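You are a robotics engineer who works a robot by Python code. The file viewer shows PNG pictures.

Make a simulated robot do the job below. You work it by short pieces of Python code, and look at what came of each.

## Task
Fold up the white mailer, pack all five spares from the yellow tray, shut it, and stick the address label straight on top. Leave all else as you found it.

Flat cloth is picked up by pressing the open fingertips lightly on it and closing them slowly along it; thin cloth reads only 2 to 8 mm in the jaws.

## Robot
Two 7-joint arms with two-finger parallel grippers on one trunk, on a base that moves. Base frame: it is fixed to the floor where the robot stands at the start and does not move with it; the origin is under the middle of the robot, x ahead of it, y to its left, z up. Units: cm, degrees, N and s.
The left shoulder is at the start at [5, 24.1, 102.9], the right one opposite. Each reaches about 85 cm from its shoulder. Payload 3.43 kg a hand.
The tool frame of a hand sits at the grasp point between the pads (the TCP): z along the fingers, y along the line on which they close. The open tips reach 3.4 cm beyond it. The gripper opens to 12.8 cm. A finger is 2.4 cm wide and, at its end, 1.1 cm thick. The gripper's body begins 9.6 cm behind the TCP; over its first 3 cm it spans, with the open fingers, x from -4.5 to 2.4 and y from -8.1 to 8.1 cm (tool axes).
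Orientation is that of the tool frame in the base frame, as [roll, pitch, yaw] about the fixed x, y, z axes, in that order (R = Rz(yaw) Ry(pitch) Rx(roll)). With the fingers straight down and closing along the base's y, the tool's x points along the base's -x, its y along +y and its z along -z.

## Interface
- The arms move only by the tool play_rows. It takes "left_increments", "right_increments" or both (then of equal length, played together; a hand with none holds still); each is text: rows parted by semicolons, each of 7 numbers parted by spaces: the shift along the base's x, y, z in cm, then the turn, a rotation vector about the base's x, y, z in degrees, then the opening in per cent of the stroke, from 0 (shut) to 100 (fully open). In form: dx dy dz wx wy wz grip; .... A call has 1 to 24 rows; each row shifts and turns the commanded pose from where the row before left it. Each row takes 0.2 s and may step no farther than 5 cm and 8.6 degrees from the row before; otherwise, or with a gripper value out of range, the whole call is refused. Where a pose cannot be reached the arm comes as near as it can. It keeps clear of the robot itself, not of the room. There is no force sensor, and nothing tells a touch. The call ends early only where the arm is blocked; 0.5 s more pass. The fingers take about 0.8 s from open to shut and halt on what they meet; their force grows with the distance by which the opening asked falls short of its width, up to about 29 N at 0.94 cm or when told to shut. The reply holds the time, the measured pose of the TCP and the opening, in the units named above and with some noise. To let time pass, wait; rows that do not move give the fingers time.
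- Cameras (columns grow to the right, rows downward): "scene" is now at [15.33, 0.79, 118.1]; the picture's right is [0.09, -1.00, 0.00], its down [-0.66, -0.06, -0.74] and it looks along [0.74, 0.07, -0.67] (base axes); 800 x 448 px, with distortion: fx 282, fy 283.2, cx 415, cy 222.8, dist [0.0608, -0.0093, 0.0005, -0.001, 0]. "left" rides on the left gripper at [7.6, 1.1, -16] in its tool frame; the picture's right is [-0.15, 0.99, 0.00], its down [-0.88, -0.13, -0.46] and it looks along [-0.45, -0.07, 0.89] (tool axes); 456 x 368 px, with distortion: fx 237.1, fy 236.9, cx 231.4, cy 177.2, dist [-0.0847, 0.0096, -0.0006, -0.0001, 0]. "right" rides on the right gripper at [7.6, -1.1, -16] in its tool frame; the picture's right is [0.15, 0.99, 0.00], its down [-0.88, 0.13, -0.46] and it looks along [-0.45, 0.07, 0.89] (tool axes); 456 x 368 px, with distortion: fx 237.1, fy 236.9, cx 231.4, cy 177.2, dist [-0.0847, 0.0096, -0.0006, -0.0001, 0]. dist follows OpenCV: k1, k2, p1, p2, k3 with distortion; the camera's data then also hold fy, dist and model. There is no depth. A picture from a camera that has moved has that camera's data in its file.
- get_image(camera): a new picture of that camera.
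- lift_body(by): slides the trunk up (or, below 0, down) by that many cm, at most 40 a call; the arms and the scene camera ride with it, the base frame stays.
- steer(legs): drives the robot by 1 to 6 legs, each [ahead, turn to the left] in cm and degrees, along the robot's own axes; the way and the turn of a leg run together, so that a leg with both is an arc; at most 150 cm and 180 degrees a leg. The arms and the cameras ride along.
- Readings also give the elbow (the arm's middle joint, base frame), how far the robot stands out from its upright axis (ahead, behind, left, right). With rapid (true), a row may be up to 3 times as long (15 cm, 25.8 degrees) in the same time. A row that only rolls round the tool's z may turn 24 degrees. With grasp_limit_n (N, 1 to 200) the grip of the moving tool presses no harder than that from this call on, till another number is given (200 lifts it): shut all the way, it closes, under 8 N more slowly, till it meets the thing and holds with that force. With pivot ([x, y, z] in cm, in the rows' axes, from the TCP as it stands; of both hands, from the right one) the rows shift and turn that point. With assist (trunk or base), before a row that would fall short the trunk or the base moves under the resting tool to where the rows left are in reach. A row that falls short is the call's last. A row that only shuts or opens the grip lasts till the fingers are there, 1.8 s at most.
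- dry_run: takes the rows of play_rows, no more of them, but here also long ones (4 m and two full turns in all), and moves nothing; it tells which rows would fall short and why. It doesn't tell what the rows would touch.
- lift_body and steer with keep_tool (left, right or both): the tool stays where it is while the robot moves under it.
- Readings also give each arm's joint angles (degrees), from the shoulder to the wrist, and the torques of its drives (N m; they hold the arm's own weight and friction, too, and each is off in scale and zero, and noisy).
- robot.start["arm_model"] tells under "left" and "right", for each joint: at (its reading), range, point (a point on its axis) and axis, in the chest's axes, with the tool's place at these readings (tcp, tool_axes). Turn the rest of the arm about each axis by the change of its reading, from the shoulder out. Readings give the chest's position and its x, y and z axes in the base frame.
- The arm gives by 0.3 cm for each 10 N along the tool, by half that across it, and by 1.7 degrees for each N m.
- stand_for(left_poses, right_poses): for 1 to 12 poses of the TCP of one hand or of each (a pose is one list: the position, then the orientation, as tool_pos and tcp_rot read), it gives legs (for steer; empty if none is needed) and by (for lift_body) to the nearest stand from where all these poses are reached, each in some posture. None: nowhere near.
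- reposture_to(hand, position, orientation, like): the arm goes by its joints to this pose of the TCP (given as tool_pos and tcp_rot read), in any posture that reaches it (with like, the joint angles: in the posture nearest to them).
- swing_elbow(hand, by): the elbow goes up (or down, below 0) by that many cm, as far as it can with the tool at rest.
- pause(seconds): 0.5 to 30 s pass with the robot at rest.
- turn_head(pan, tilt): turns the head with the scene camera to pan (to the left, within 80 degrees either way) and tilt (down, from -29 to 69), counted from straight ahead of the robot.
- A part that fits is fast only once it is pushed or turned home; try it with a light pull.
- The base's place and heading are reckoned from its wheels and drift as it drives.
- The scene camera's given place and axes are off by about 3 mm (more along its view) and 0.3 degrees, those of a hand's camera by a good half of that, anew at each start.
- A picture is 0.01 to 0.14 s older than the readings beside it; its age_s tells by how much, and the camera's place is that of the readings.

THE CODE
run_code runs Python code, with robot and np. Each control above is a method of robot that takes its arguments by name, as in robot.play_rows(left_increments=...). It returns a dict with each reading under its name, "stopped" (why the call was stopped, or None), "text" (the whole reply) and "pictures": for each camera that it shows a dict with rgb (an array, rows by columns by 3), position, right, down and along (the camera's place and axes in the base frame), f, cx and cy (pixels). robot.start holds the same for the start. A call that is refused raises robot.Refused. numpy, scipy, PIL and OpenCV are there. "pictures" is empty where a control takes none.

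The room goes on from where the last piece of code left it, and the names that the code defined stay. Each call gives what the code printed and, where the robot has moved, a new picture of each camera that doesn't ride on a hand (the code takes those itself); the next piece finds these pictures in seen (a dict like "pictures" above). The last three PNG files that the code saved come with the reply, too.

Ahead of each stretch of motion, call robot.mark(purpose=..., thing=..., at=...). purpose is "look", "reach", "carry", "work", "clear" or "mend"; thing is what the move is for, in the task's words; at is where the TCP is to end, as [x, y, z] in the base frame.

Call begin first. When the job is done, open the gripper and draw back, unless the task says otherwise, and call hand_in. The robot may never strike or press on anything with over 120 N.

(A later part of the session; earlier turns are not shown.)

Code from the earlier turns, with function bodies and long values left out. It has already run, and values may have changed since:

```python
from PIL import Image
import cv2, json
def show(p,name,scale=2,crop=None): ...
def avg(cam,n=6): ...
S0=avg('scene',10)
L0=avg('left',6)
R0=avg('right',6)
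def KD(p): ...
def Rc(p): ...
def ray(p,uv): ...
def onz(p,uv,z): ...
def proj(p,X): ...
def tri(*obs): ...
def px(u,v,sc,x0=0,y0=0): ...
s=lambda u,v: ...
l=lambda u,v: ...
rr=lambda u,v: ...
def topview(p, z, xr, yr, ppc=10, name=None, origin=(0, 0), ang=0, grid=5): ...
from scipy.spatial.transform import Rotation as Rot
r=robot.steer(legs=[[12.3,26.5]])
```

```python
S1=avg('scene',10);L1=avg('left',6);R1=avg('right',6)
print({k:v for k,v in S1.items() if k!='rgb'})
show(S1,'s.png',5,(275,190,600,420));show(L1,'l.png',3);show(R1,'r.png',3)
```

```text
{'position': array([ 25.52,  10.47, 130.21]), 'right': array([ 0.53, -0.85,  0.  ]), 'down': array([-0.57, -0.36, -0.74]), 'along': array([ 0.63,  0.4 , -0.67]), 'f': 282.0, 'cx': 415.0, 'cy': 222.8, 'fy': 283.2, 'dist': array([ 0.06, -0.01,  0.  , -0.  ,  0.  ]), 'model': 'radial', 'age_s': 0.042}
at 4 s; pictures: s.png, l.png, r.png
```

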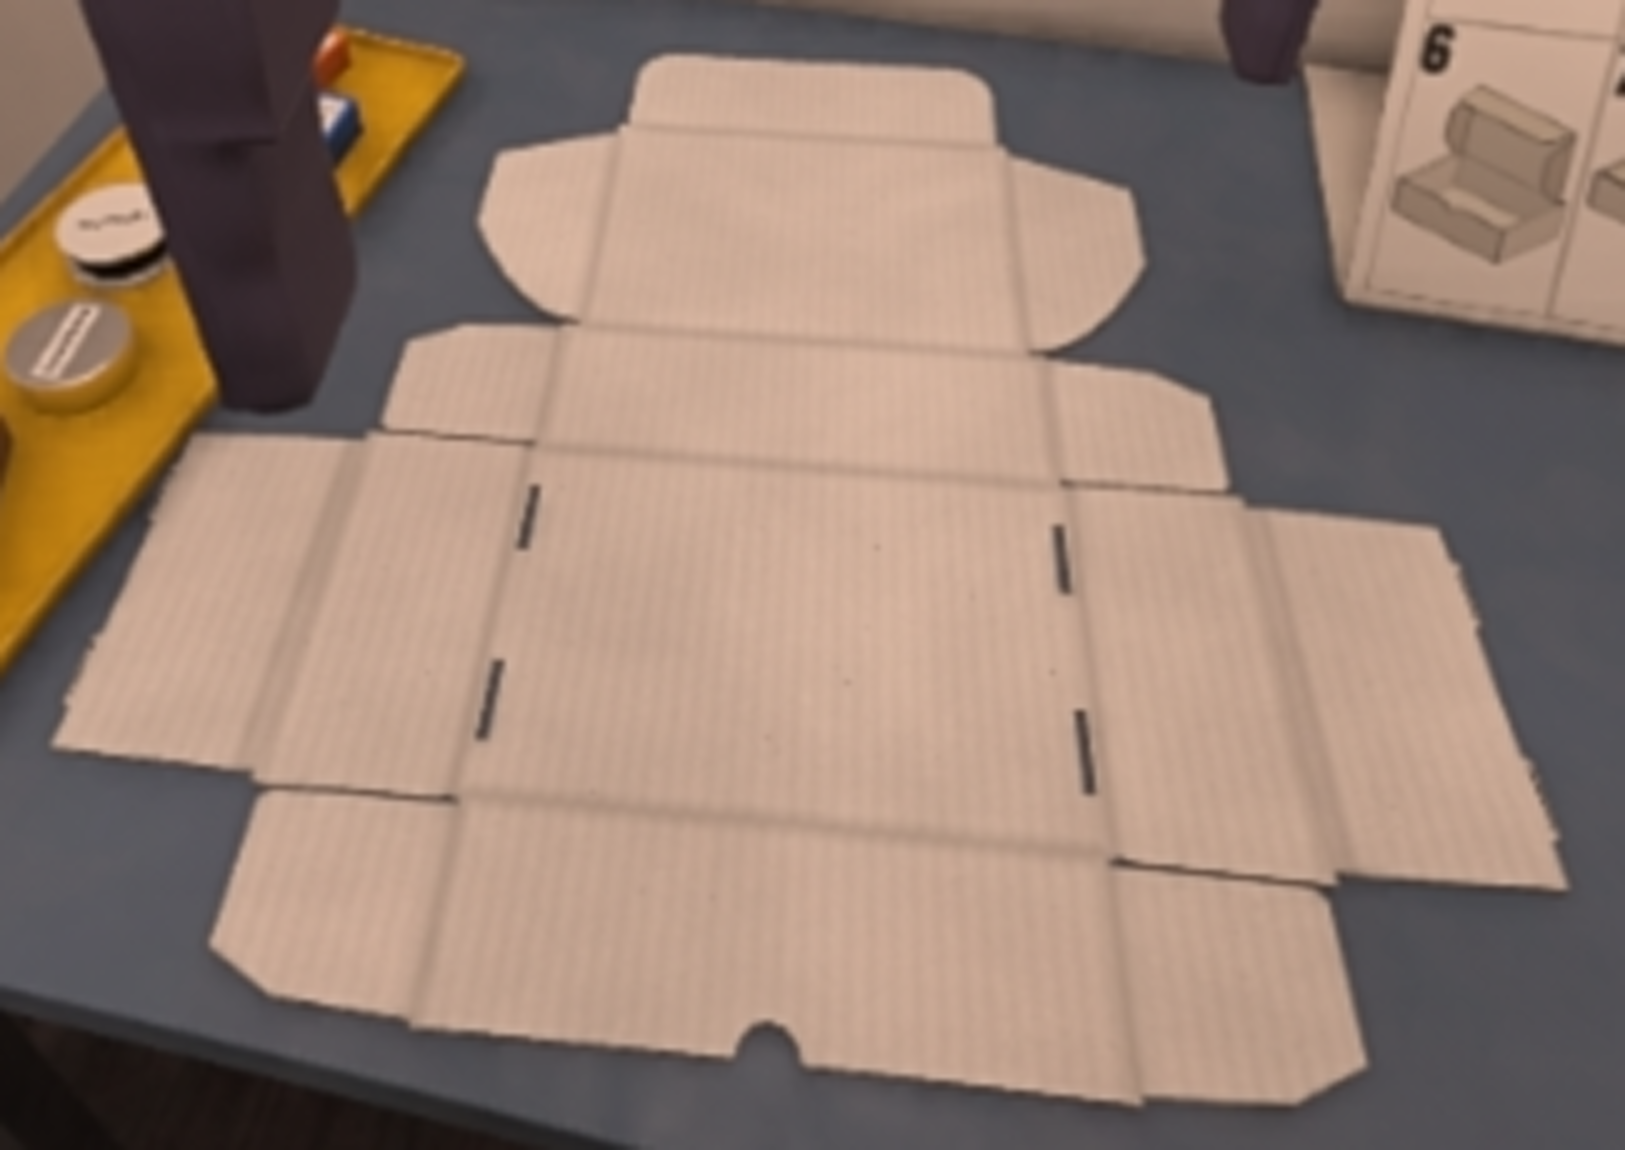

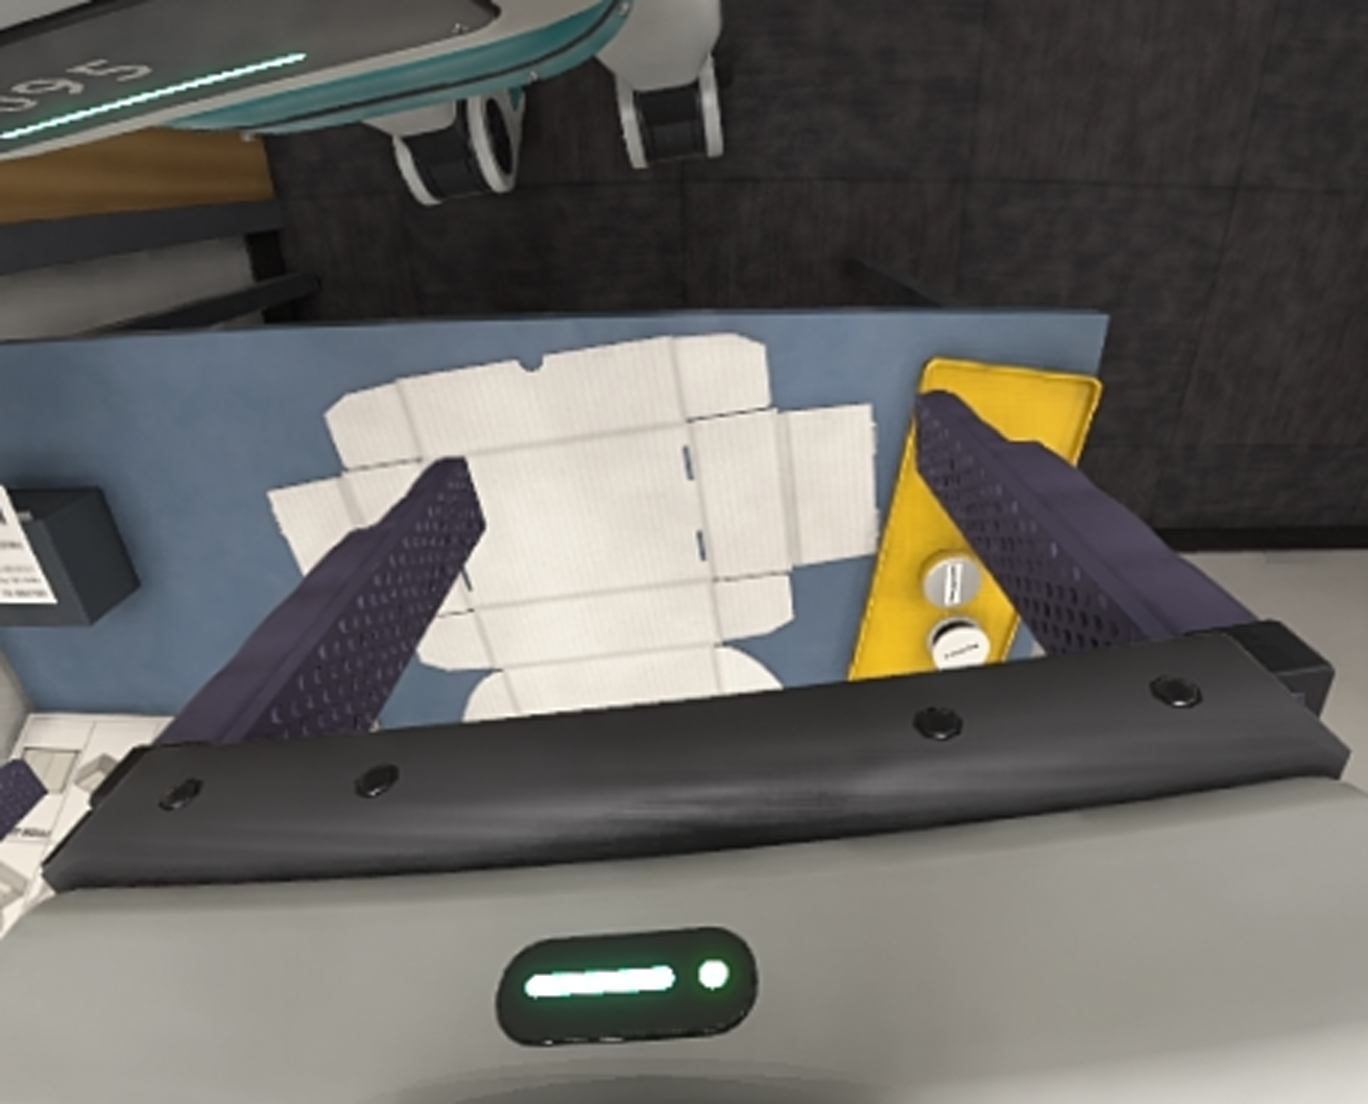

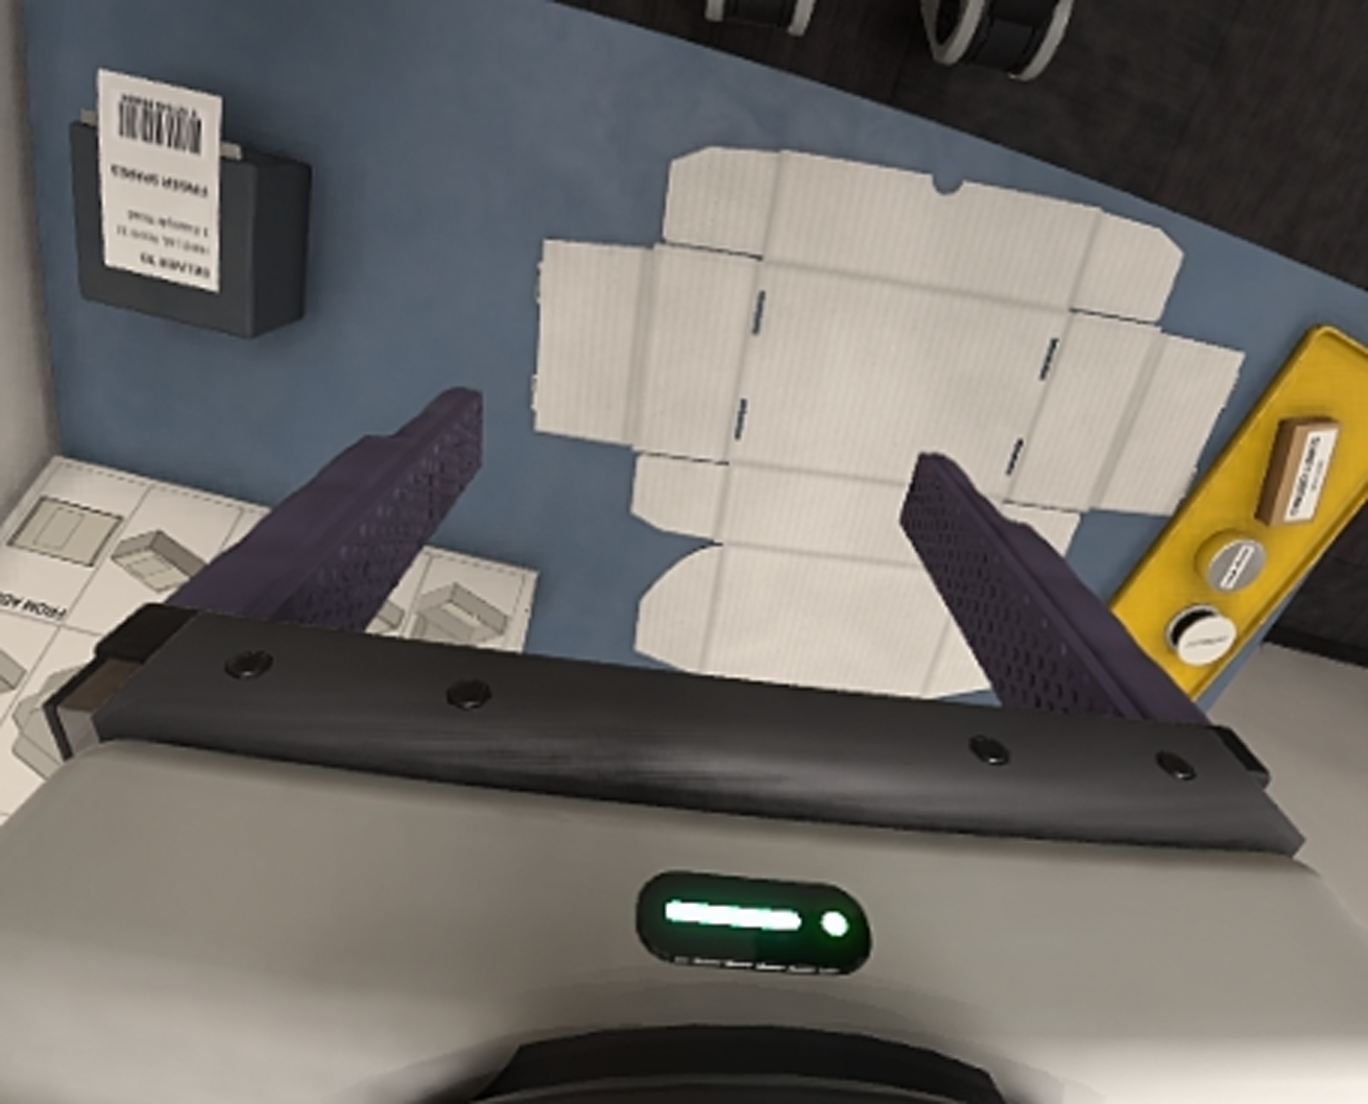

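```python
from scipy.optimize import least_squares
obs={}
def add(pname,sc,x0,y0,d):
    for k,(u,v) in d.items(): obs.setdefault(k,[]).append((pname,px(u,v,sc,x0,y0)))
add('S1',5,275,190,dict(sLB=(528,517),sLF=(490,700),sRB=(1062,560),sRF=(1085,752),cFL=(456,799),cFR=(1112,860),cBL=(535,441),cBR=(1061,483),iLF=(52,746),iLB=(192,434),iRF=(1568,888),iRB=(1440,529),eFL=(209,943),eFR=(1368,1066),notch=(768,1021),tFL=(412,1026),tFR=(1142,1104),eBL=(409,340),eBR=(1210,396)))
add('L1',3,0,0,dict(sLB=(701,546),sLF=(688,463),cFL=(688,421),cFR=(423,460),cBL=(714,581),cBR=(472,609),iLF=(871,404),iLB=(878,552),iRF=(267,491),eFL=(765,343),eFR=(324,412),notch=(531,372),tFL=(671,336),tFR=(399,379),eBL=(793,619),eBR=(420,660)))
add('R1',3,0,0,dict(sRF=(759,313),sRB=(741,419),sLF=(1049,359),sLB=(1015,457),cFR=(763,258),cFL=(1070,310),cBR=(729,464),cBL=(1004,502),iRF=(544,239),iRB=(535,430),iLF=(1245,353),iLB=(1173,515),eFR=(671,162),eFL=(1184,254),notch=(947,194),tFR=(781,149),tFL=(1100,207),eBR=(631,514)))
add('S0',4,110,130,dict(sLB=(578,441),sLF=(572,566),sRB=(1035,332),sRF=(1076,430),cFL=(558,637),cFR=(1106,482),cBL=(571,393),cBR=(1028,289),iLF=(83,756),iLB=(186,488),iRF=(1387,389),iRB=(1281,240),eFL=(320,823),eFR=(1292,518),notch=(879,661),tFL=(551,792),tFR=(1153,599),eBL=(415,361),eBR=(1119,214)))
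add('L0',5,170,100,dict(notch=(418,337),tFR=(197,451),cFR=(286,563),eFL=(849,97),eFR=(91,557),iLF=(1095,110),iLB=(1190,375),tFL=(666,157),sRF=(338,611)))
add('R0',6,260,95,dict(notch=(885,237),tFR=(524,315),cFR=(546,509),iRF=(103,650),cBL=(1168,681)))
pics=dict(S0=S0,L0=L0,R0=R0,S1=S1,L1=L1,R1=R1)
for k,o in obs.items(): print(k,*tri(*[(pics[n],uv) for n,uv in o if n[1]=='1']))
def corr(p,c):
    q=dict(p); M=Rc(p); q['position']=p['position']+M.T@c[:3]
    M2=Rot.from_rotvec(np.radians(c[3:6])).as_matrix().T@M
    q['right'],q['down'],q['along']=M2; return q
def odo(p,o):
    Rz=Rot.from_euler('z',o[2],degrees=True).as_matrix(); q=dict(p)
    q['position']=Rz@p['position']+[o[0],o[1],0]
    for k in('right','down','along'): q[k]=Rz@p[k]
    return q
names=list(obs)
X0=np.array([tri(*[(pics[n],uv) for n,uv in obs[k] if n[1]=='1'])[0] for k in names])
def unpack(x): return dict(S=x[0:6],L=x[6:12],R=x[12:18]),x[18:21],x[21],x[22:].reshape(-1,3)
def res(x):
    c,o,z,X=unpack(x); out=[]
    P={n:corr(p,c[n[0]]) for n,p in pics.items()}
    for n in P:
        if n[1]=='0': P[n]=odo(P[n],o)
    for i,k in enumerate(names):
        for n,uv in obs[k]: out+=list((proj(P[n],X[i])[0]-uv)/0.4)
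        out.append((X[i,2]-z)/0.15)
    out+=list(c['S']/[.3,.3,.45,.3,.3,.3])+list(c['L']/[.2,.2,.25,.2,.2,.2])+list(c['R']/[.2,.2,.25,.2,.2,.2])+list(o/[1,1,1])
    return np.array(out)
sol=least_squares(res,np.r_[np.zeros(21),79,X0.ravel()],loss='soft_l1')
c,o,z,X=unpack(sol.x); print(c,o,z,np.sqrt(np.diag(np.linalg.inv(sol.jac.T@sol.jac)))[21],np.std(sol.fun))
for k,x in zip(names,X):print(k,x)
```

```text
sLB [51.29 35.   78.83] [0.35, 0.18, 0.27]
sLF [44.21 31.46 78.55] [0.29, 0.16, 0.18]
sRB [61.34 15.31 78.78] [0.07, 0.07]
sRF [54.32 11.69 78.55] [0.05, 0.05]
cFL [40.74 30.28 78.22] [0.29, 0.16, 0.22]
cFR [51.16  9.61 78.66] [0.01, 0.04, 0.03]
cBL [54.62 37.33 78.55] [0.28, 0.09, 0.28]
cBR [64.61 16.6  79.22] [0.15, 0.11, 0.07]
iLF [34.44 44.15 78.35] [0.39, 0.19, 0.33]
iLB [46.89 50.47 78.58] [0.36, 0.17, 0.38]
iRF [58.64 -3.54 78.79] [0.08, 0.1, 0.11]
iRB [70.72  2.86 79.47] [0.04, 0.04]
eFL [32.73 34.18 78.24] [0.37, 0.17, 0.21]
eFR [49.68  0.83 78.49] [0.03, 0.14, 0.17]
notch [40.53 17.08 79.05] [0.28, 0.2, 0.09]
tFL [34.49 26.83 78.11] [0.33, 0.18, 0.24]
tFR [44.93  6.41 78.12] [0.03, 0.02, 0.02]
eBL [55.29 45.25 80.22] [0.06, 0.06]
eBR [72.46 12.67 79.32] [0.18, 0.23, 0.08]
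{'S': array([ 0.27,  0.24,  0.51, -0.09, -0.12,  0.1 ]), 'L': array([ 0.25, -0.04,  0.06,  0.09,  0.02, -0.24]), 'R': array([-0.06,  0.07, -0.56, -0.14, -0.06,  0.18])} [ 0.21 -0.12  0.36] 78.20881771332762 0.379919865108605 0.7824503644667591
sLB [51.4  35.31 78.25]
sLF [44.2  31.64 78.23]
sRB [61.56 15.39 78.21]
sRF [54.37 11.7  78.23]
cFL [40.7  30.34 78.18]
cFR [51.25  9.63 78.19]
cBL [54.76 37.57 78.06]
cBR [65.11 16.73 78.26]
iLF [34.42 44.26 78.27]
iLB [46.95 50.73 78.28]
iRF [58.88 -3.65 78.16]
iRB [71.45  2.7  78.19]
eFL [32.71 34.26 78.22]
eFR [49.72  0.82 78.24]
notch [40.65 17.04 78.27]
tFL [34.39 26.95 78.17]
tFR [44.91  6.46 78.03]
eBL [56.16 46.25 78.25]
eBR [73.24 12.78 78.19]
at 4 s; pictures: none, as the robot has not moved
```

```python
CAL=dict(scene=c['S'].copy(),left=c['L'].copy(),right=c['R'].copy())
def pic(cam,n=4): return corr(avg(cam,n),CAL[cam])
S1c,L1c,R1c=corr(S1,c['S']),corr(L1,c['L']),corr(R1,c['R'])
P=dict(zip(names,X))
ctr=np.mean([P[k] for k in('sLB','sLF','sRB','sRF')],0)
dv=(P['iLF']-P['iRF']+P['iLB']-P['iRB']); ang=np.degrees(np.arctan2(dv[1],dv[0]))-90
print(ctr,ang)
O=np.array([ctr[0],ctr[1],78.0]); ANG=ang
RB=Rot.from_euler('z',ANG,degrees=True).as_matrix()
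def W(p): return O+np.array(p,float)@RB.T
def B(p): return (np.array(p,float)-O)@RB
for k in names: print(k,B(P[k]))
def tv(p,w,name,ur=(-20,40),vr=(-32,32),ppc=20,grid=5): return topview(p,O[2]+w,ur,vr,ppc,name,O[:2],ANG,grid)
tv(S1c,.2,'t1.png');tv(R1c,.2,'t2.png');
```

```text
[52.88 23.51 78.23] 27.03730198756567
sLB [ 4.04 11.19  0.25]
sLF [-4.04 11.18  0.23]
sRB [  4.04 -11.18   0.21]
sRF [ -4.04 -11.19   0.23]
cFL [-7.75 11.62  0.18]
cFR [ -7.76 -11.61   0.19]
cBL [ 8.06 11.68  0.06]
cBR [  7.81 -11.6    0.26]
iLF [-7.01 26.88  0.27]
iLB [ 7.09 26.94  0.28]
iRF [ -7.01 -26.92   0.16]
iRB [  7.08 -26.97   0.19]
eFL [-13.08  18.75   0.22]
eFR [-13.13 -18.77   0.24]
notch [-13.84  -0.2    0.27]
tFL [-14.9   11.47   0.17]
tFR [-14.85 -11.56   0.03]
eBL [13.26 18.77  0.25]
eBR [ 13.25 -18.8    0.19]
at 4 s; pictures: t1.png, t2.png
```

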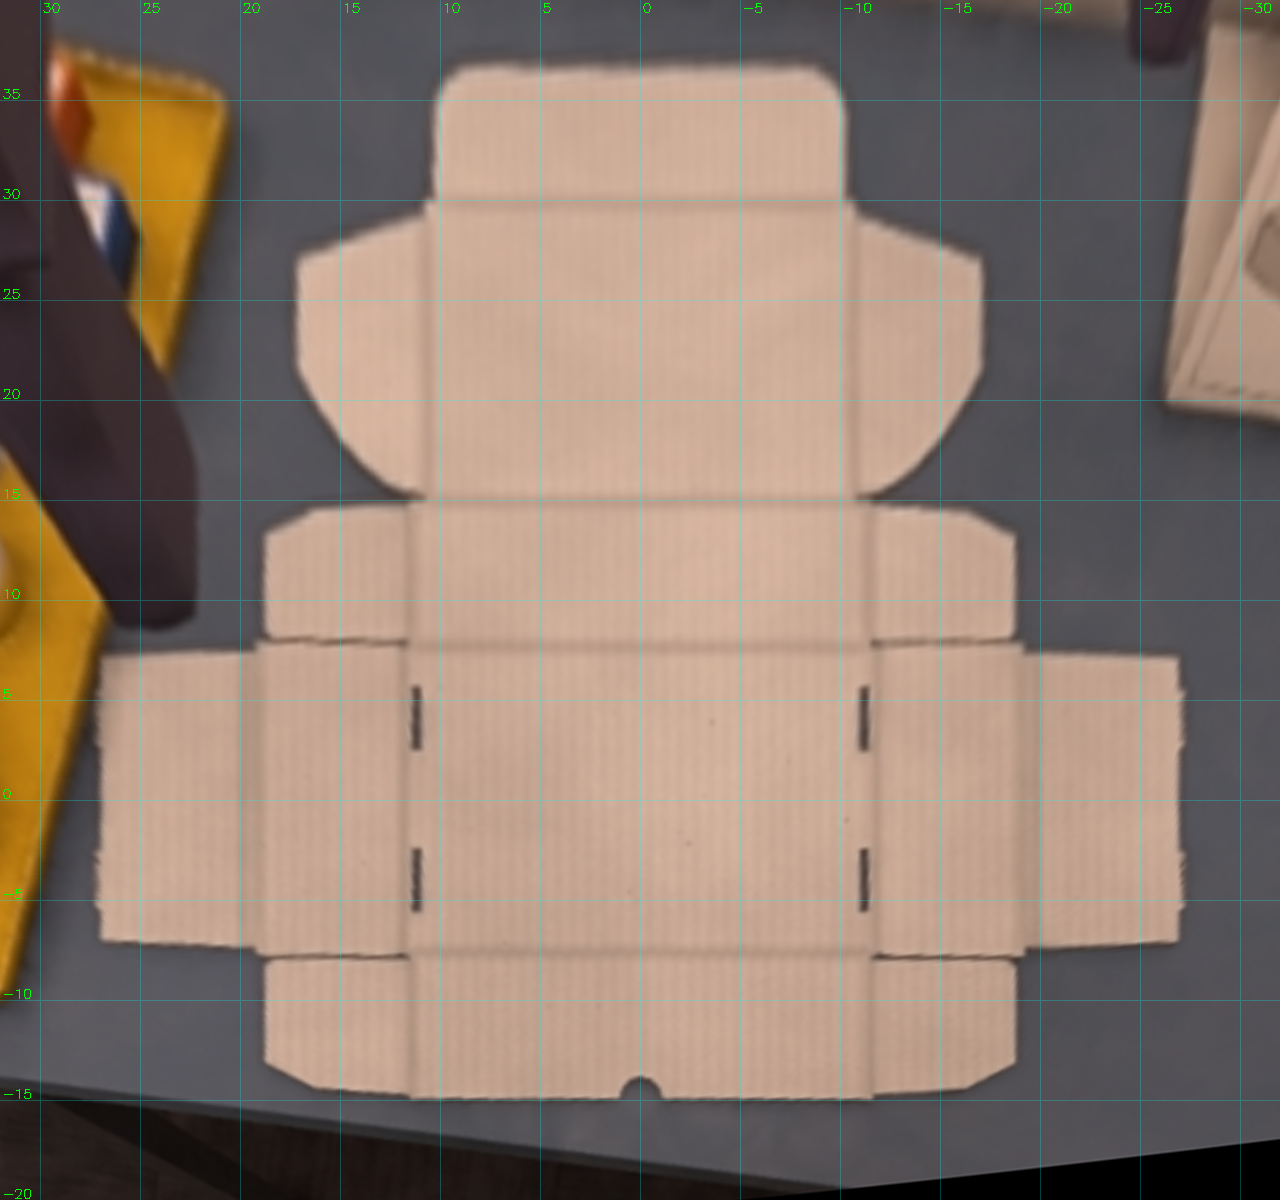

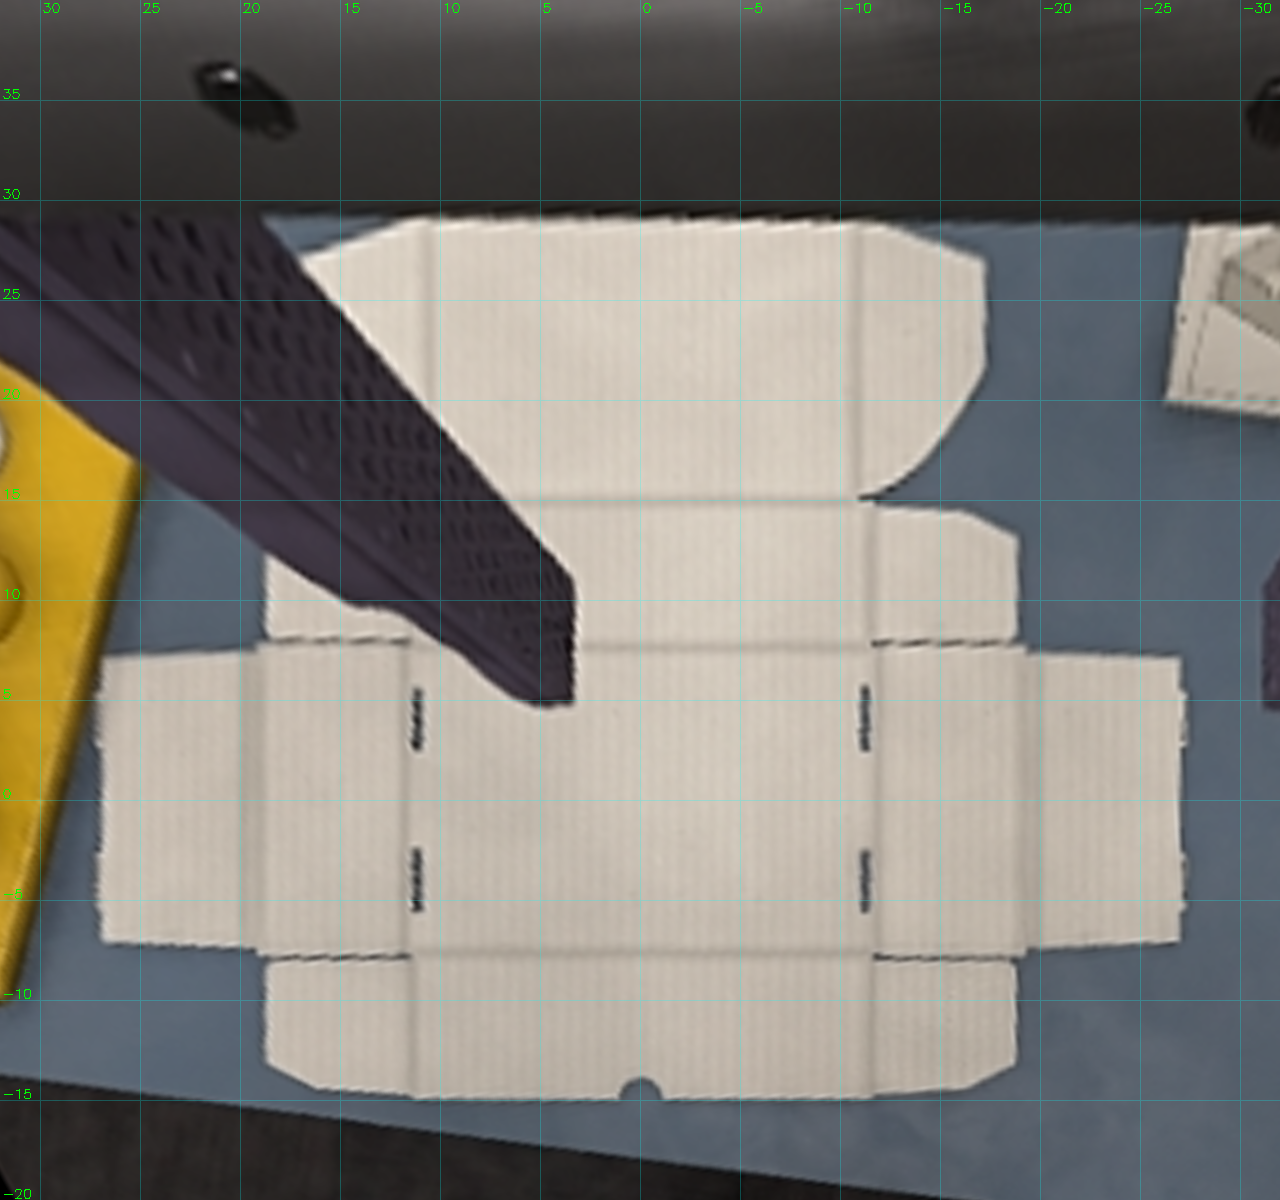

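```python
def planeview(p,o,ex,ey,xr,yr,ppc,grid=1):
    # image right = ex, down = ey
    xs=np.arange(xr[0],xr[1],1/ppc); ys=np.arange(yr[0],yr[1],1/ppc)
    Xg,Yg=np.meshgrid(xs,ys)
    Pp=(np.array(o)+Xg[...,None]*np.array(ex)+Yg[...,None]*np.array(ey)).reshape(-1,3)
    c_=(Pp-p['position'])@Rc(p).T
    K,D=KD(p); zc=np.maximum(c_[:,2],1e-3); x=c_[:,0]/zc;y=c_[:,1]/zc;r2=x*x+y*y
    f=1+D[0]*r2+D[1]*r2**2
    u=K[0,0]*(x*f+2*D[2]*x*y+D[3]*(r2+2*x*x))+K[0,2]; v=K[1,1]*(y*f+D[2]*(r2+2*y*y)+2*D[3]*x*y)+K[1,2]
    u[(c_[:,2]<1)|(r2>4)]=-10
    im=cv2.remap(p['rgb'],u.reshape(Xg.shape).astype(np.float32),v.reshape(Xg.shape).astype(np.float32),cv2.INTER_CUBIC)
    ov=im.copy()
    for g in np.arange(np.ceil(xr[0]/grid)*grid,xr[1],grid):
        k=int(round((g-xr[0])*ppc)); cv2.line(ov,(k,0),(k,im.shape[0]),(0,255,255),1)
        for I in(im,ov):cv2.putText(I,'%g'%g,(k+2,12),0,.4,(0,255,0),1)
    for g in np.arange(np.ceil(yr[0]/grid)*grid,yr[1],grid):
        k=int(round((g-yr[0])*ppc)); cv2.line(ov,(0,k),(im.shape[1],k),(0,255,255),1)
        for I in(im,ov):cv2.putText(I,'%g'%g,(2,k-2),0,.4,(0,255,0),1)
    return cv2.addWeighted(im,.75,ov,.25,0)
def gam(im,g=0.6): return (255*(im/255.)**g).astype(np.uint8)
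st=robot.get_image(camera='scene'); print(st.keys())
def pose(r,h): return np.array(r[h+'_tool_pos']),Rot.from_euler('xyz',r[h+'_tcp_rot'],degrees=True).as_matrix()
pl,Rl=pose(r,'left');pr,Rr=pose(r,'right')
a=planeview(L1c,pl+Rl[:,1]*6.4,Rl[:,0],Rl[:,2],(-3,3),(-8,5),60)
b=planeview(R1c,pr-Rr[:,1]*6.4,Rr[:,0],Rr[:,2],(-3,3),(-8,5),60)
c_=planeview(S1c,pl+Rl[:,0]*1.0,-Rl[:,1],Rl[:,2],(4,11),(-8,5),60)
d=planeview(S1c,pl+Rl[:,1]*6.4,Rl[:,0],Rl[:,2],(-3,3),(-8,5),60)
Image.fromarray(gam(np.hstack([a,b,c_,d]))).save('f.png')
im=np.hstack([cv2.resize(gam(S1['rgb'][130:290,40:160]),None,fx=5,fy=5,interpolation=2),cv2.resize(gam(S1['rgb'][130:290,270:370]),None,fx=5,fy=5,interpolation=2),cv2.resize(gam(S0['rgb'][70:230,640:780]),None,fx=5,fy=5,interpolation=2)])
Image.fromarray(im).save('g.png')
```

```text
dict_keys(['stopped', 'text', 'taken', 'pictures'])
at 4 s; pictures: f.png, g.png
```

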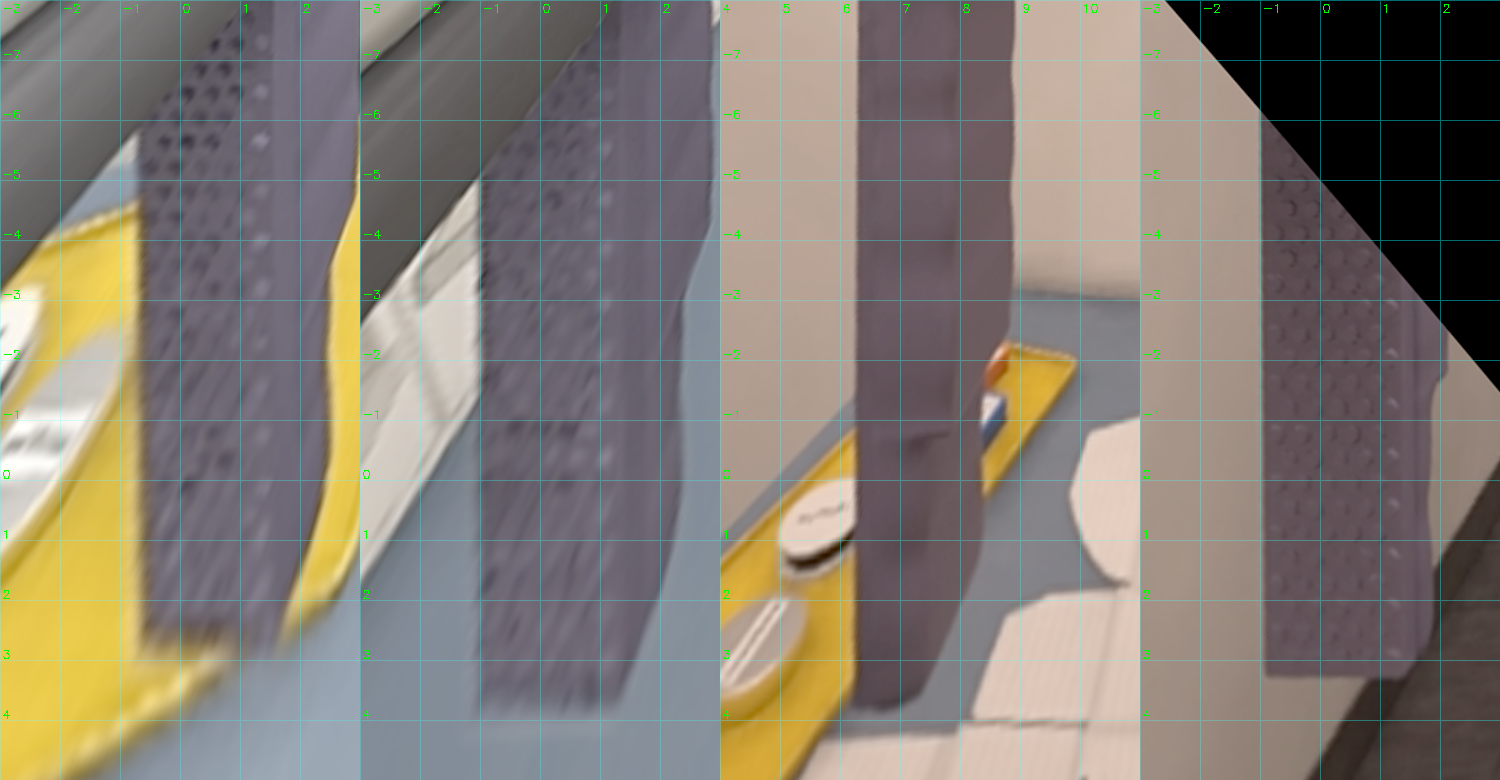

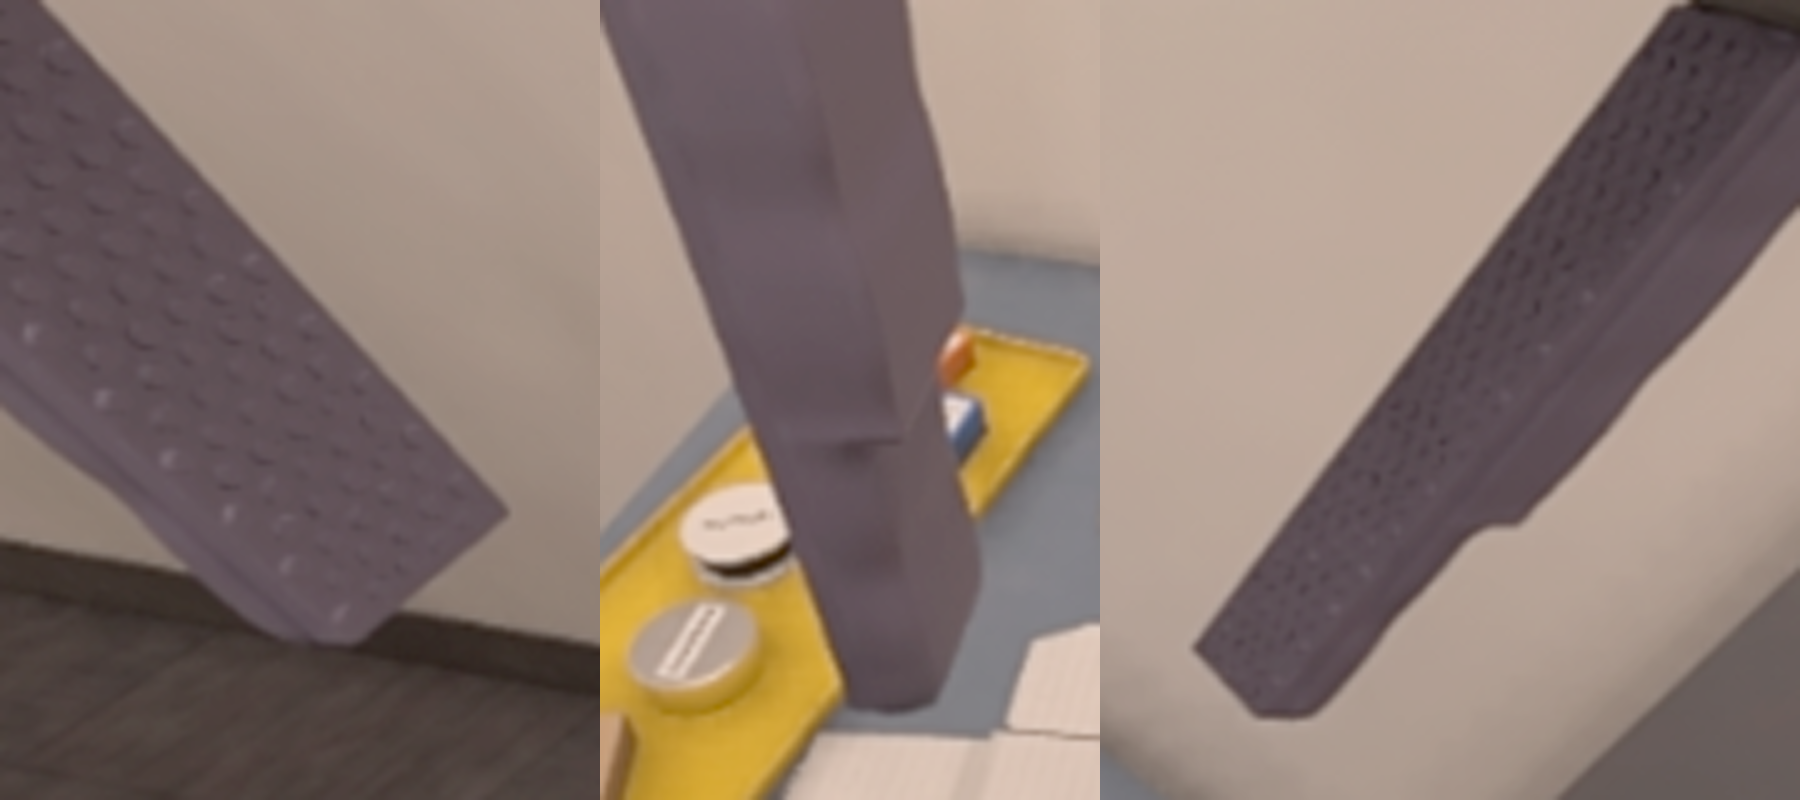

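```python
from scipy.spatial.transform import Slerp
from scipy.interpolate import PchipInterpolator
sind=lambda a:np.sin(np.radians(a)); cosd=lambda a:np.cos(np.radians(a))
def nrm(v): v=np.array(v,float); return v/np.linalg.norm(v)
def ori(z,x):
    z=nrm(z); x=np.array(x,float); x=nrm(x-z*(x@z)); return np.array([x,np.cross(z,x),z]).T
def rot(ax,a): return Rot.from_rotvec(nrm(ax)*np.radians(a)).as_matrix()
LAST=r
CMD={h:[*pose(r,h),12.8] for h in('left','right')}   # commanded pose in base frame, opening in cm
def cur(h): return B(CMD[h][0]),RB.T@CMD[h][1],CMD[h][2]
def meas(h,r=None):
    p,R=pose(r or LAST,h); return B(p),RB.T@R,(r or LAST)[h+'_width']
def at(pt,R,g,tp=(0,0,3.4)): return (np.array(pt,float)-R@np.array(tp,float),R,g)   # tool point tp at box point pt
def path(h,wps,n=None,v=3.5,w=7.5,ease=True,start=None):
    """smooth path (box frame) through waypoints -> list of poses, one per row"""
    P=[start or cur(h)]+list(wps)
    d=[max(np.linalg.norm(b[0]-a[0])/v,np.degrees(Rot.from_matrix(b[1]@a[1].T).magnitude())/w,1e-3) for a,b in zip(P,P[1:])]
    s_=np.r_[0,np.cumsum(d)]
    fp=PchipInterpolator(s_,np.array([p[0] for p in P])) if len(P)>2 else (lambda t:P[0][0]+np.outer(t/s_[-1],P[1][0]-P[0][0]))
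    fr=Slerp(s_,Rot.from_matrix([p[1] for p in P]))
    N=n or max(1,int(np.ceil(s_[-1]))+(1 if ease and s_[-1]>1.5 else 0))
    while True:
        wt=np.ones(N)
        if ease and N>=4: wt[0]=wt[-1]=.5
        t=np.minimum(np.cumsum(wt)/wt.sum()*s_[-1],s_[-1])
        out=list(zip(fp(t),fr(t).as_matrix(),np.interp(t,s_,[p[2] for p in P])))
        q=[P[0]]+out
        if all(np.linalg.norm(b[0]-a[0])<4.9 and np.degrees(Rot.from_matrix(b[1]@a[1].T).magnitude())<8.5 for a,b in zip(q,q[1:])): return out
        N+=1
def rows(h,poses,start=None):
    p0,R0_,_=start or CMD[h]; out=[]
    for p,R,g in poses:
        p=W(p);R=RB@R
        out.append(' '.join('%.3f'%x for x in [*(p-p0),*np.degrees(Rot.from_matrix(R@R0_.T).as_rotvec()),np.clip(g/12.8*100,0,100)]))
        p0,R0_=p,R
    return out
def pad(L,R):
    if L and R:
        n=max(len(L),len(R)); L=L+[L[-1]]*(n-len(L)); R=R+[R[-1]]*(n-len(R))
    return L,R
def dry(L=None,R=None):
    L,R=pad(L,R); kw={}
    for h,Pz in(('left',L),('right',R)):
        if Pz:
            if len(Pz)>24: Pz=[Pz[i] for i in np.linspace(0,len(Pz)-1,24).round().astype(int)]
            kw[h+'_increments']='; '.join(rows(h,Pz))
    o=robot.dry_run(**kw); print(o['text']); return o
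def rep():
    for h in('left','right'):
        p,R,g=meas(h); pc,Rcm,gc=cur(h)
        print(h,'tcp',p,'err',p-pc,'rot err',np.degrees(Rot.from_matrix(R@Rcm.T).as_rotvec()),'w',g,'q',LAST[h+'_joint angles'],'tau',LAST[h+'_joint torques'])
def play(L=None,R=None,quiet=False,**kw):
    global LAST
    L,R=pad(L,R); n=len(L or R); k=int(np.ceil(n/24)); 
    for idx in np.array_split(np.arange(n),k):
        a={}
        for h,Pz in(('left',L),('right',R)):
            if Pz: a[h+'_increments']='; '.join(rows(h,[Pz[i] for i in idx]))
        LAST=robot.play_rows(**a,**kw)
        for h,Pz in(('left',L),('right',R)):
            if Pz: p,R_,g=Pz[idx[-1]]; CMD[h]=[W(p),RB@R_,g]
        if LAST['stopped']:
            print('STOPPED',LAST['stopped']); print(LAST['text']); rep(); raise RuntimeError('stopped')
    if not quiet: rep()
    return LAST
def both(wl,wr,**kw):
    a=path('left',wl,**kw); b=path('right',wr,**kw); n=max(len(a),len(b))
    return path('left',wl,n=n,**kw),path('right',wr,n=n,**kw)
def mark(purpose,thing,pose_): robot.mark(purpose=purpose,thing=thing,at=[round(float(x),1) for x in W(pose_[0])])
print(cur('left'),cur('right'))
RLh=ori((0,-sind(50),-cosd(50)),(-1,0,0))
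hold=at((0.5,6,1.7),RLh,0,(0,1.0,3.4))
RRf=ori((sind(2),0,-cosd(2)),(0,-1,0))
edge=at((-15.6,-6,1.5),RRf,10,(0,5,3.4))
Lp,Rp=both([hold],[edge]); print(len(Lp))
o=dry(Lp,Rp); print(o.keys())
```

```text
(array([-18.35,  13.81,  41.26]), array([[-1.,  0.,  0.],
       [ 0.,  1., -0.],
       [-0., -0., -1.]]), 12.8) (array([ -4.63, -16.08,  36.5 ]), array([[-1.  ,  0.01,  0.  ],
       [ 0.01,  1.  ,  0.  ],
       [ 0.  ,  0.  , -1.  ]]), 12.8)
14
right hand would fall short: row 14 (row 14: joint 7 at its end (1 is at the shoulder); short by 0.9 cm and 3.0 degrees; another posture of the arm reaches the last pose; with assist the robot looks for a place from which the rows are in reach)
dict_keys(['stopped', 'text', 'right hand would fall short', 'pictures'])
at 4 s; pictures: scene
```

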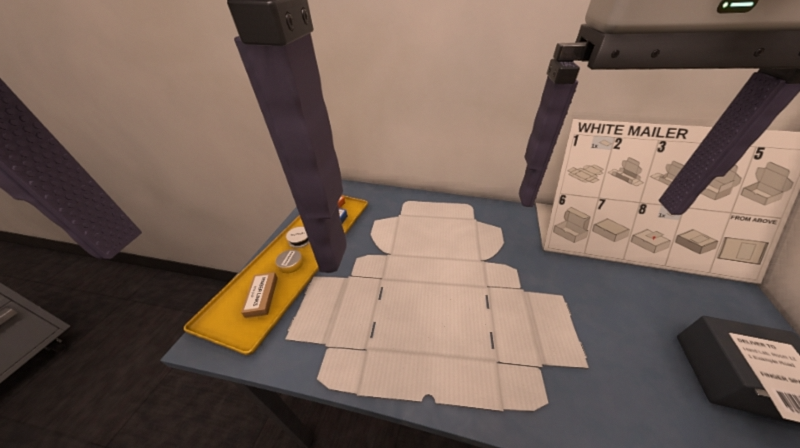

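```python
AM=robot.start['arm_model']
def fk(h,q,r=None):
    r=r or LAST; m=AM[h]; R=np.eye(3); t=np.zeros(3); pts=[]
    for i in range(7):
        pt=np.array(m['point'][i]); pts.append(R@pt+t)
        Ri=rot(m['axis'][i],q[i]-m['at'][i]); t=t+R@(pt-Ri@pt); R=R@Ri
    C=np.array(r['chest axes']).T; c0=np.array(r['chest position'])
    return B(c0+C@(R@np.array(m['tcp'])+t)),RB.T@C@R@np.array(m['tool_axes']).T,B(c0+np.array(pts)@C.T)
def ik(h,ps,q0=None):
    q0=np.array(q0 if q0 is not None else LAST[h+'_joint angles'],float); lo,hi=np.array(AM[h]['range']).T
    def f(q):
        p,R,_=fk(h,q); return np.r_[(p-ps[0])*10,np.degrees(Rot.from_matrix(R@ps[1].T).as_rotvec())*5,(q-q0)*.02,((q-(lo+hi)/2)/((hi-lo)/2))**5*.5]
    s_=least_squares(f,np.clip(q0,lo+.1,hi-.1),bounds=(lo,hi)); return s_.x,np.abs(s_.fun[:6]).max()
print(fk('left',LAST['left_joint angles'])[:2],meas('left'))
print('chest',B(LAST['chest position']))
RRf=ori((sind(2),0,-cosd(2)),(0,1,0))
edge=at((-15.6,-6,1.5),RRf,10,(0,-5,3.4))
Lp,Rp=both([hold],[edge]); print(len(Lp))
o=dry(Lp,Rp)
for h,ps in(('left',hold),('right',edge)):
    q,e=ik(h,ps); print(h,q,e,fk(h,q)[2][[3,5]])
```

```text
(array([-18.31,  13.77,  41.21]), array([[-1.  ,  0.01, -0.  ],
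       [ 0.01,  1.  , -0.  ],
       [ 0.  , -0.  , -1.  ]])) (array([-18.35,  13.81,  41.26]), array([[-1.,  0.,  0.],
       [ 0.,  1., -0.],
       [-0., -0., -1.]]), 12.83)
chest [-45.55   0.07  36.92]
13
every row is in reach
left [  55.76   47.84  -73.92   94.38  -69.2    50.94 -153.8 ] 0.011320663993119356 [[-21.64  45.76  24.87]
 [  0.49  26.04  19.82]]
right [  70.61   25.95  -86.44  117.09 -109.8    93.37   -0.33] 0.011367116326165966 [[-13.57 -35.98  27.49]
 [-11.55  -6.    28.66]]
at 4 s; pictures: scene
```

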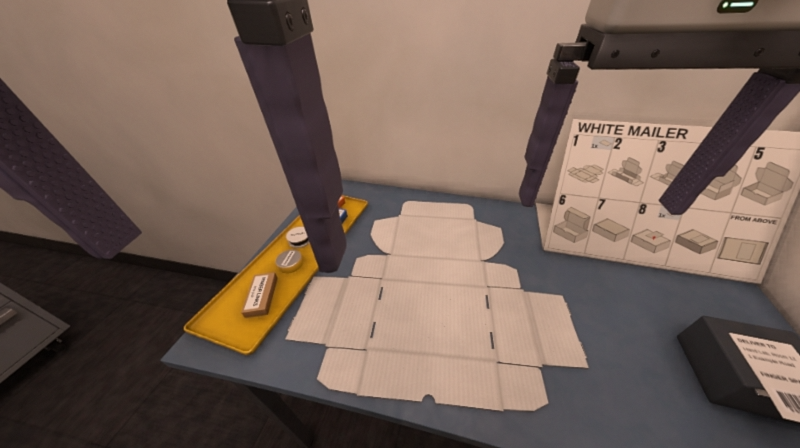

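```python
mark('reach','white mailer (floor and front wall)',edge)
play(Lp,Rp)
L2=pic('left');R2=pic('right')
def drawblank(p,w=0.2,sc=2):
    im=cv2.resize(p['rgb'],None,fx=sc,fy=sc,interpolation=cv2.INTER_CUBIC)
    for k in names:
        q=B(P[k]);q[2]=w
        if (W(q)-p['position'])@p['along']>2:
            uv=(proj(p,W(q))[0]+.5)*sc-.5
            if np.abs(uv).max()<5000: cv2.drawMarker(im,tuple(int(round(x)) for x in uv),(255,0,0),0,8,1)
    return im
Image.fromarray(drawblank(L2,sc=3)).save('l.png');Image.fromarray(drawblank(R2,sc=3)).save('r.png')
```

```text
left tcp [0.57 8.21 4.83] err [0.07 0.25 0.18] rot err [-0.2   0.3   0.16] w 0.0 q [60.8, 48.6, -80.9, 93.9, -64.2, 48.0, -156.2] tau [11.76, 1.27, 6.43, 1.95, 0.36, -0.28, 0.27]
right tcp [-10.77  -5.92   4.92] err [-0.05  0.08 -0.15] rot err [-0.1  -0.    0.06] w 10.41 q [93.0, 22.6, -109.7, 116.9, -98.1, 72.5, 5.0] tau [11.89, -0.48, 6.06, 0.29, 0.03, 0.04, 0.02]
at 7 s; pictures: scene, l.png, r.png
```

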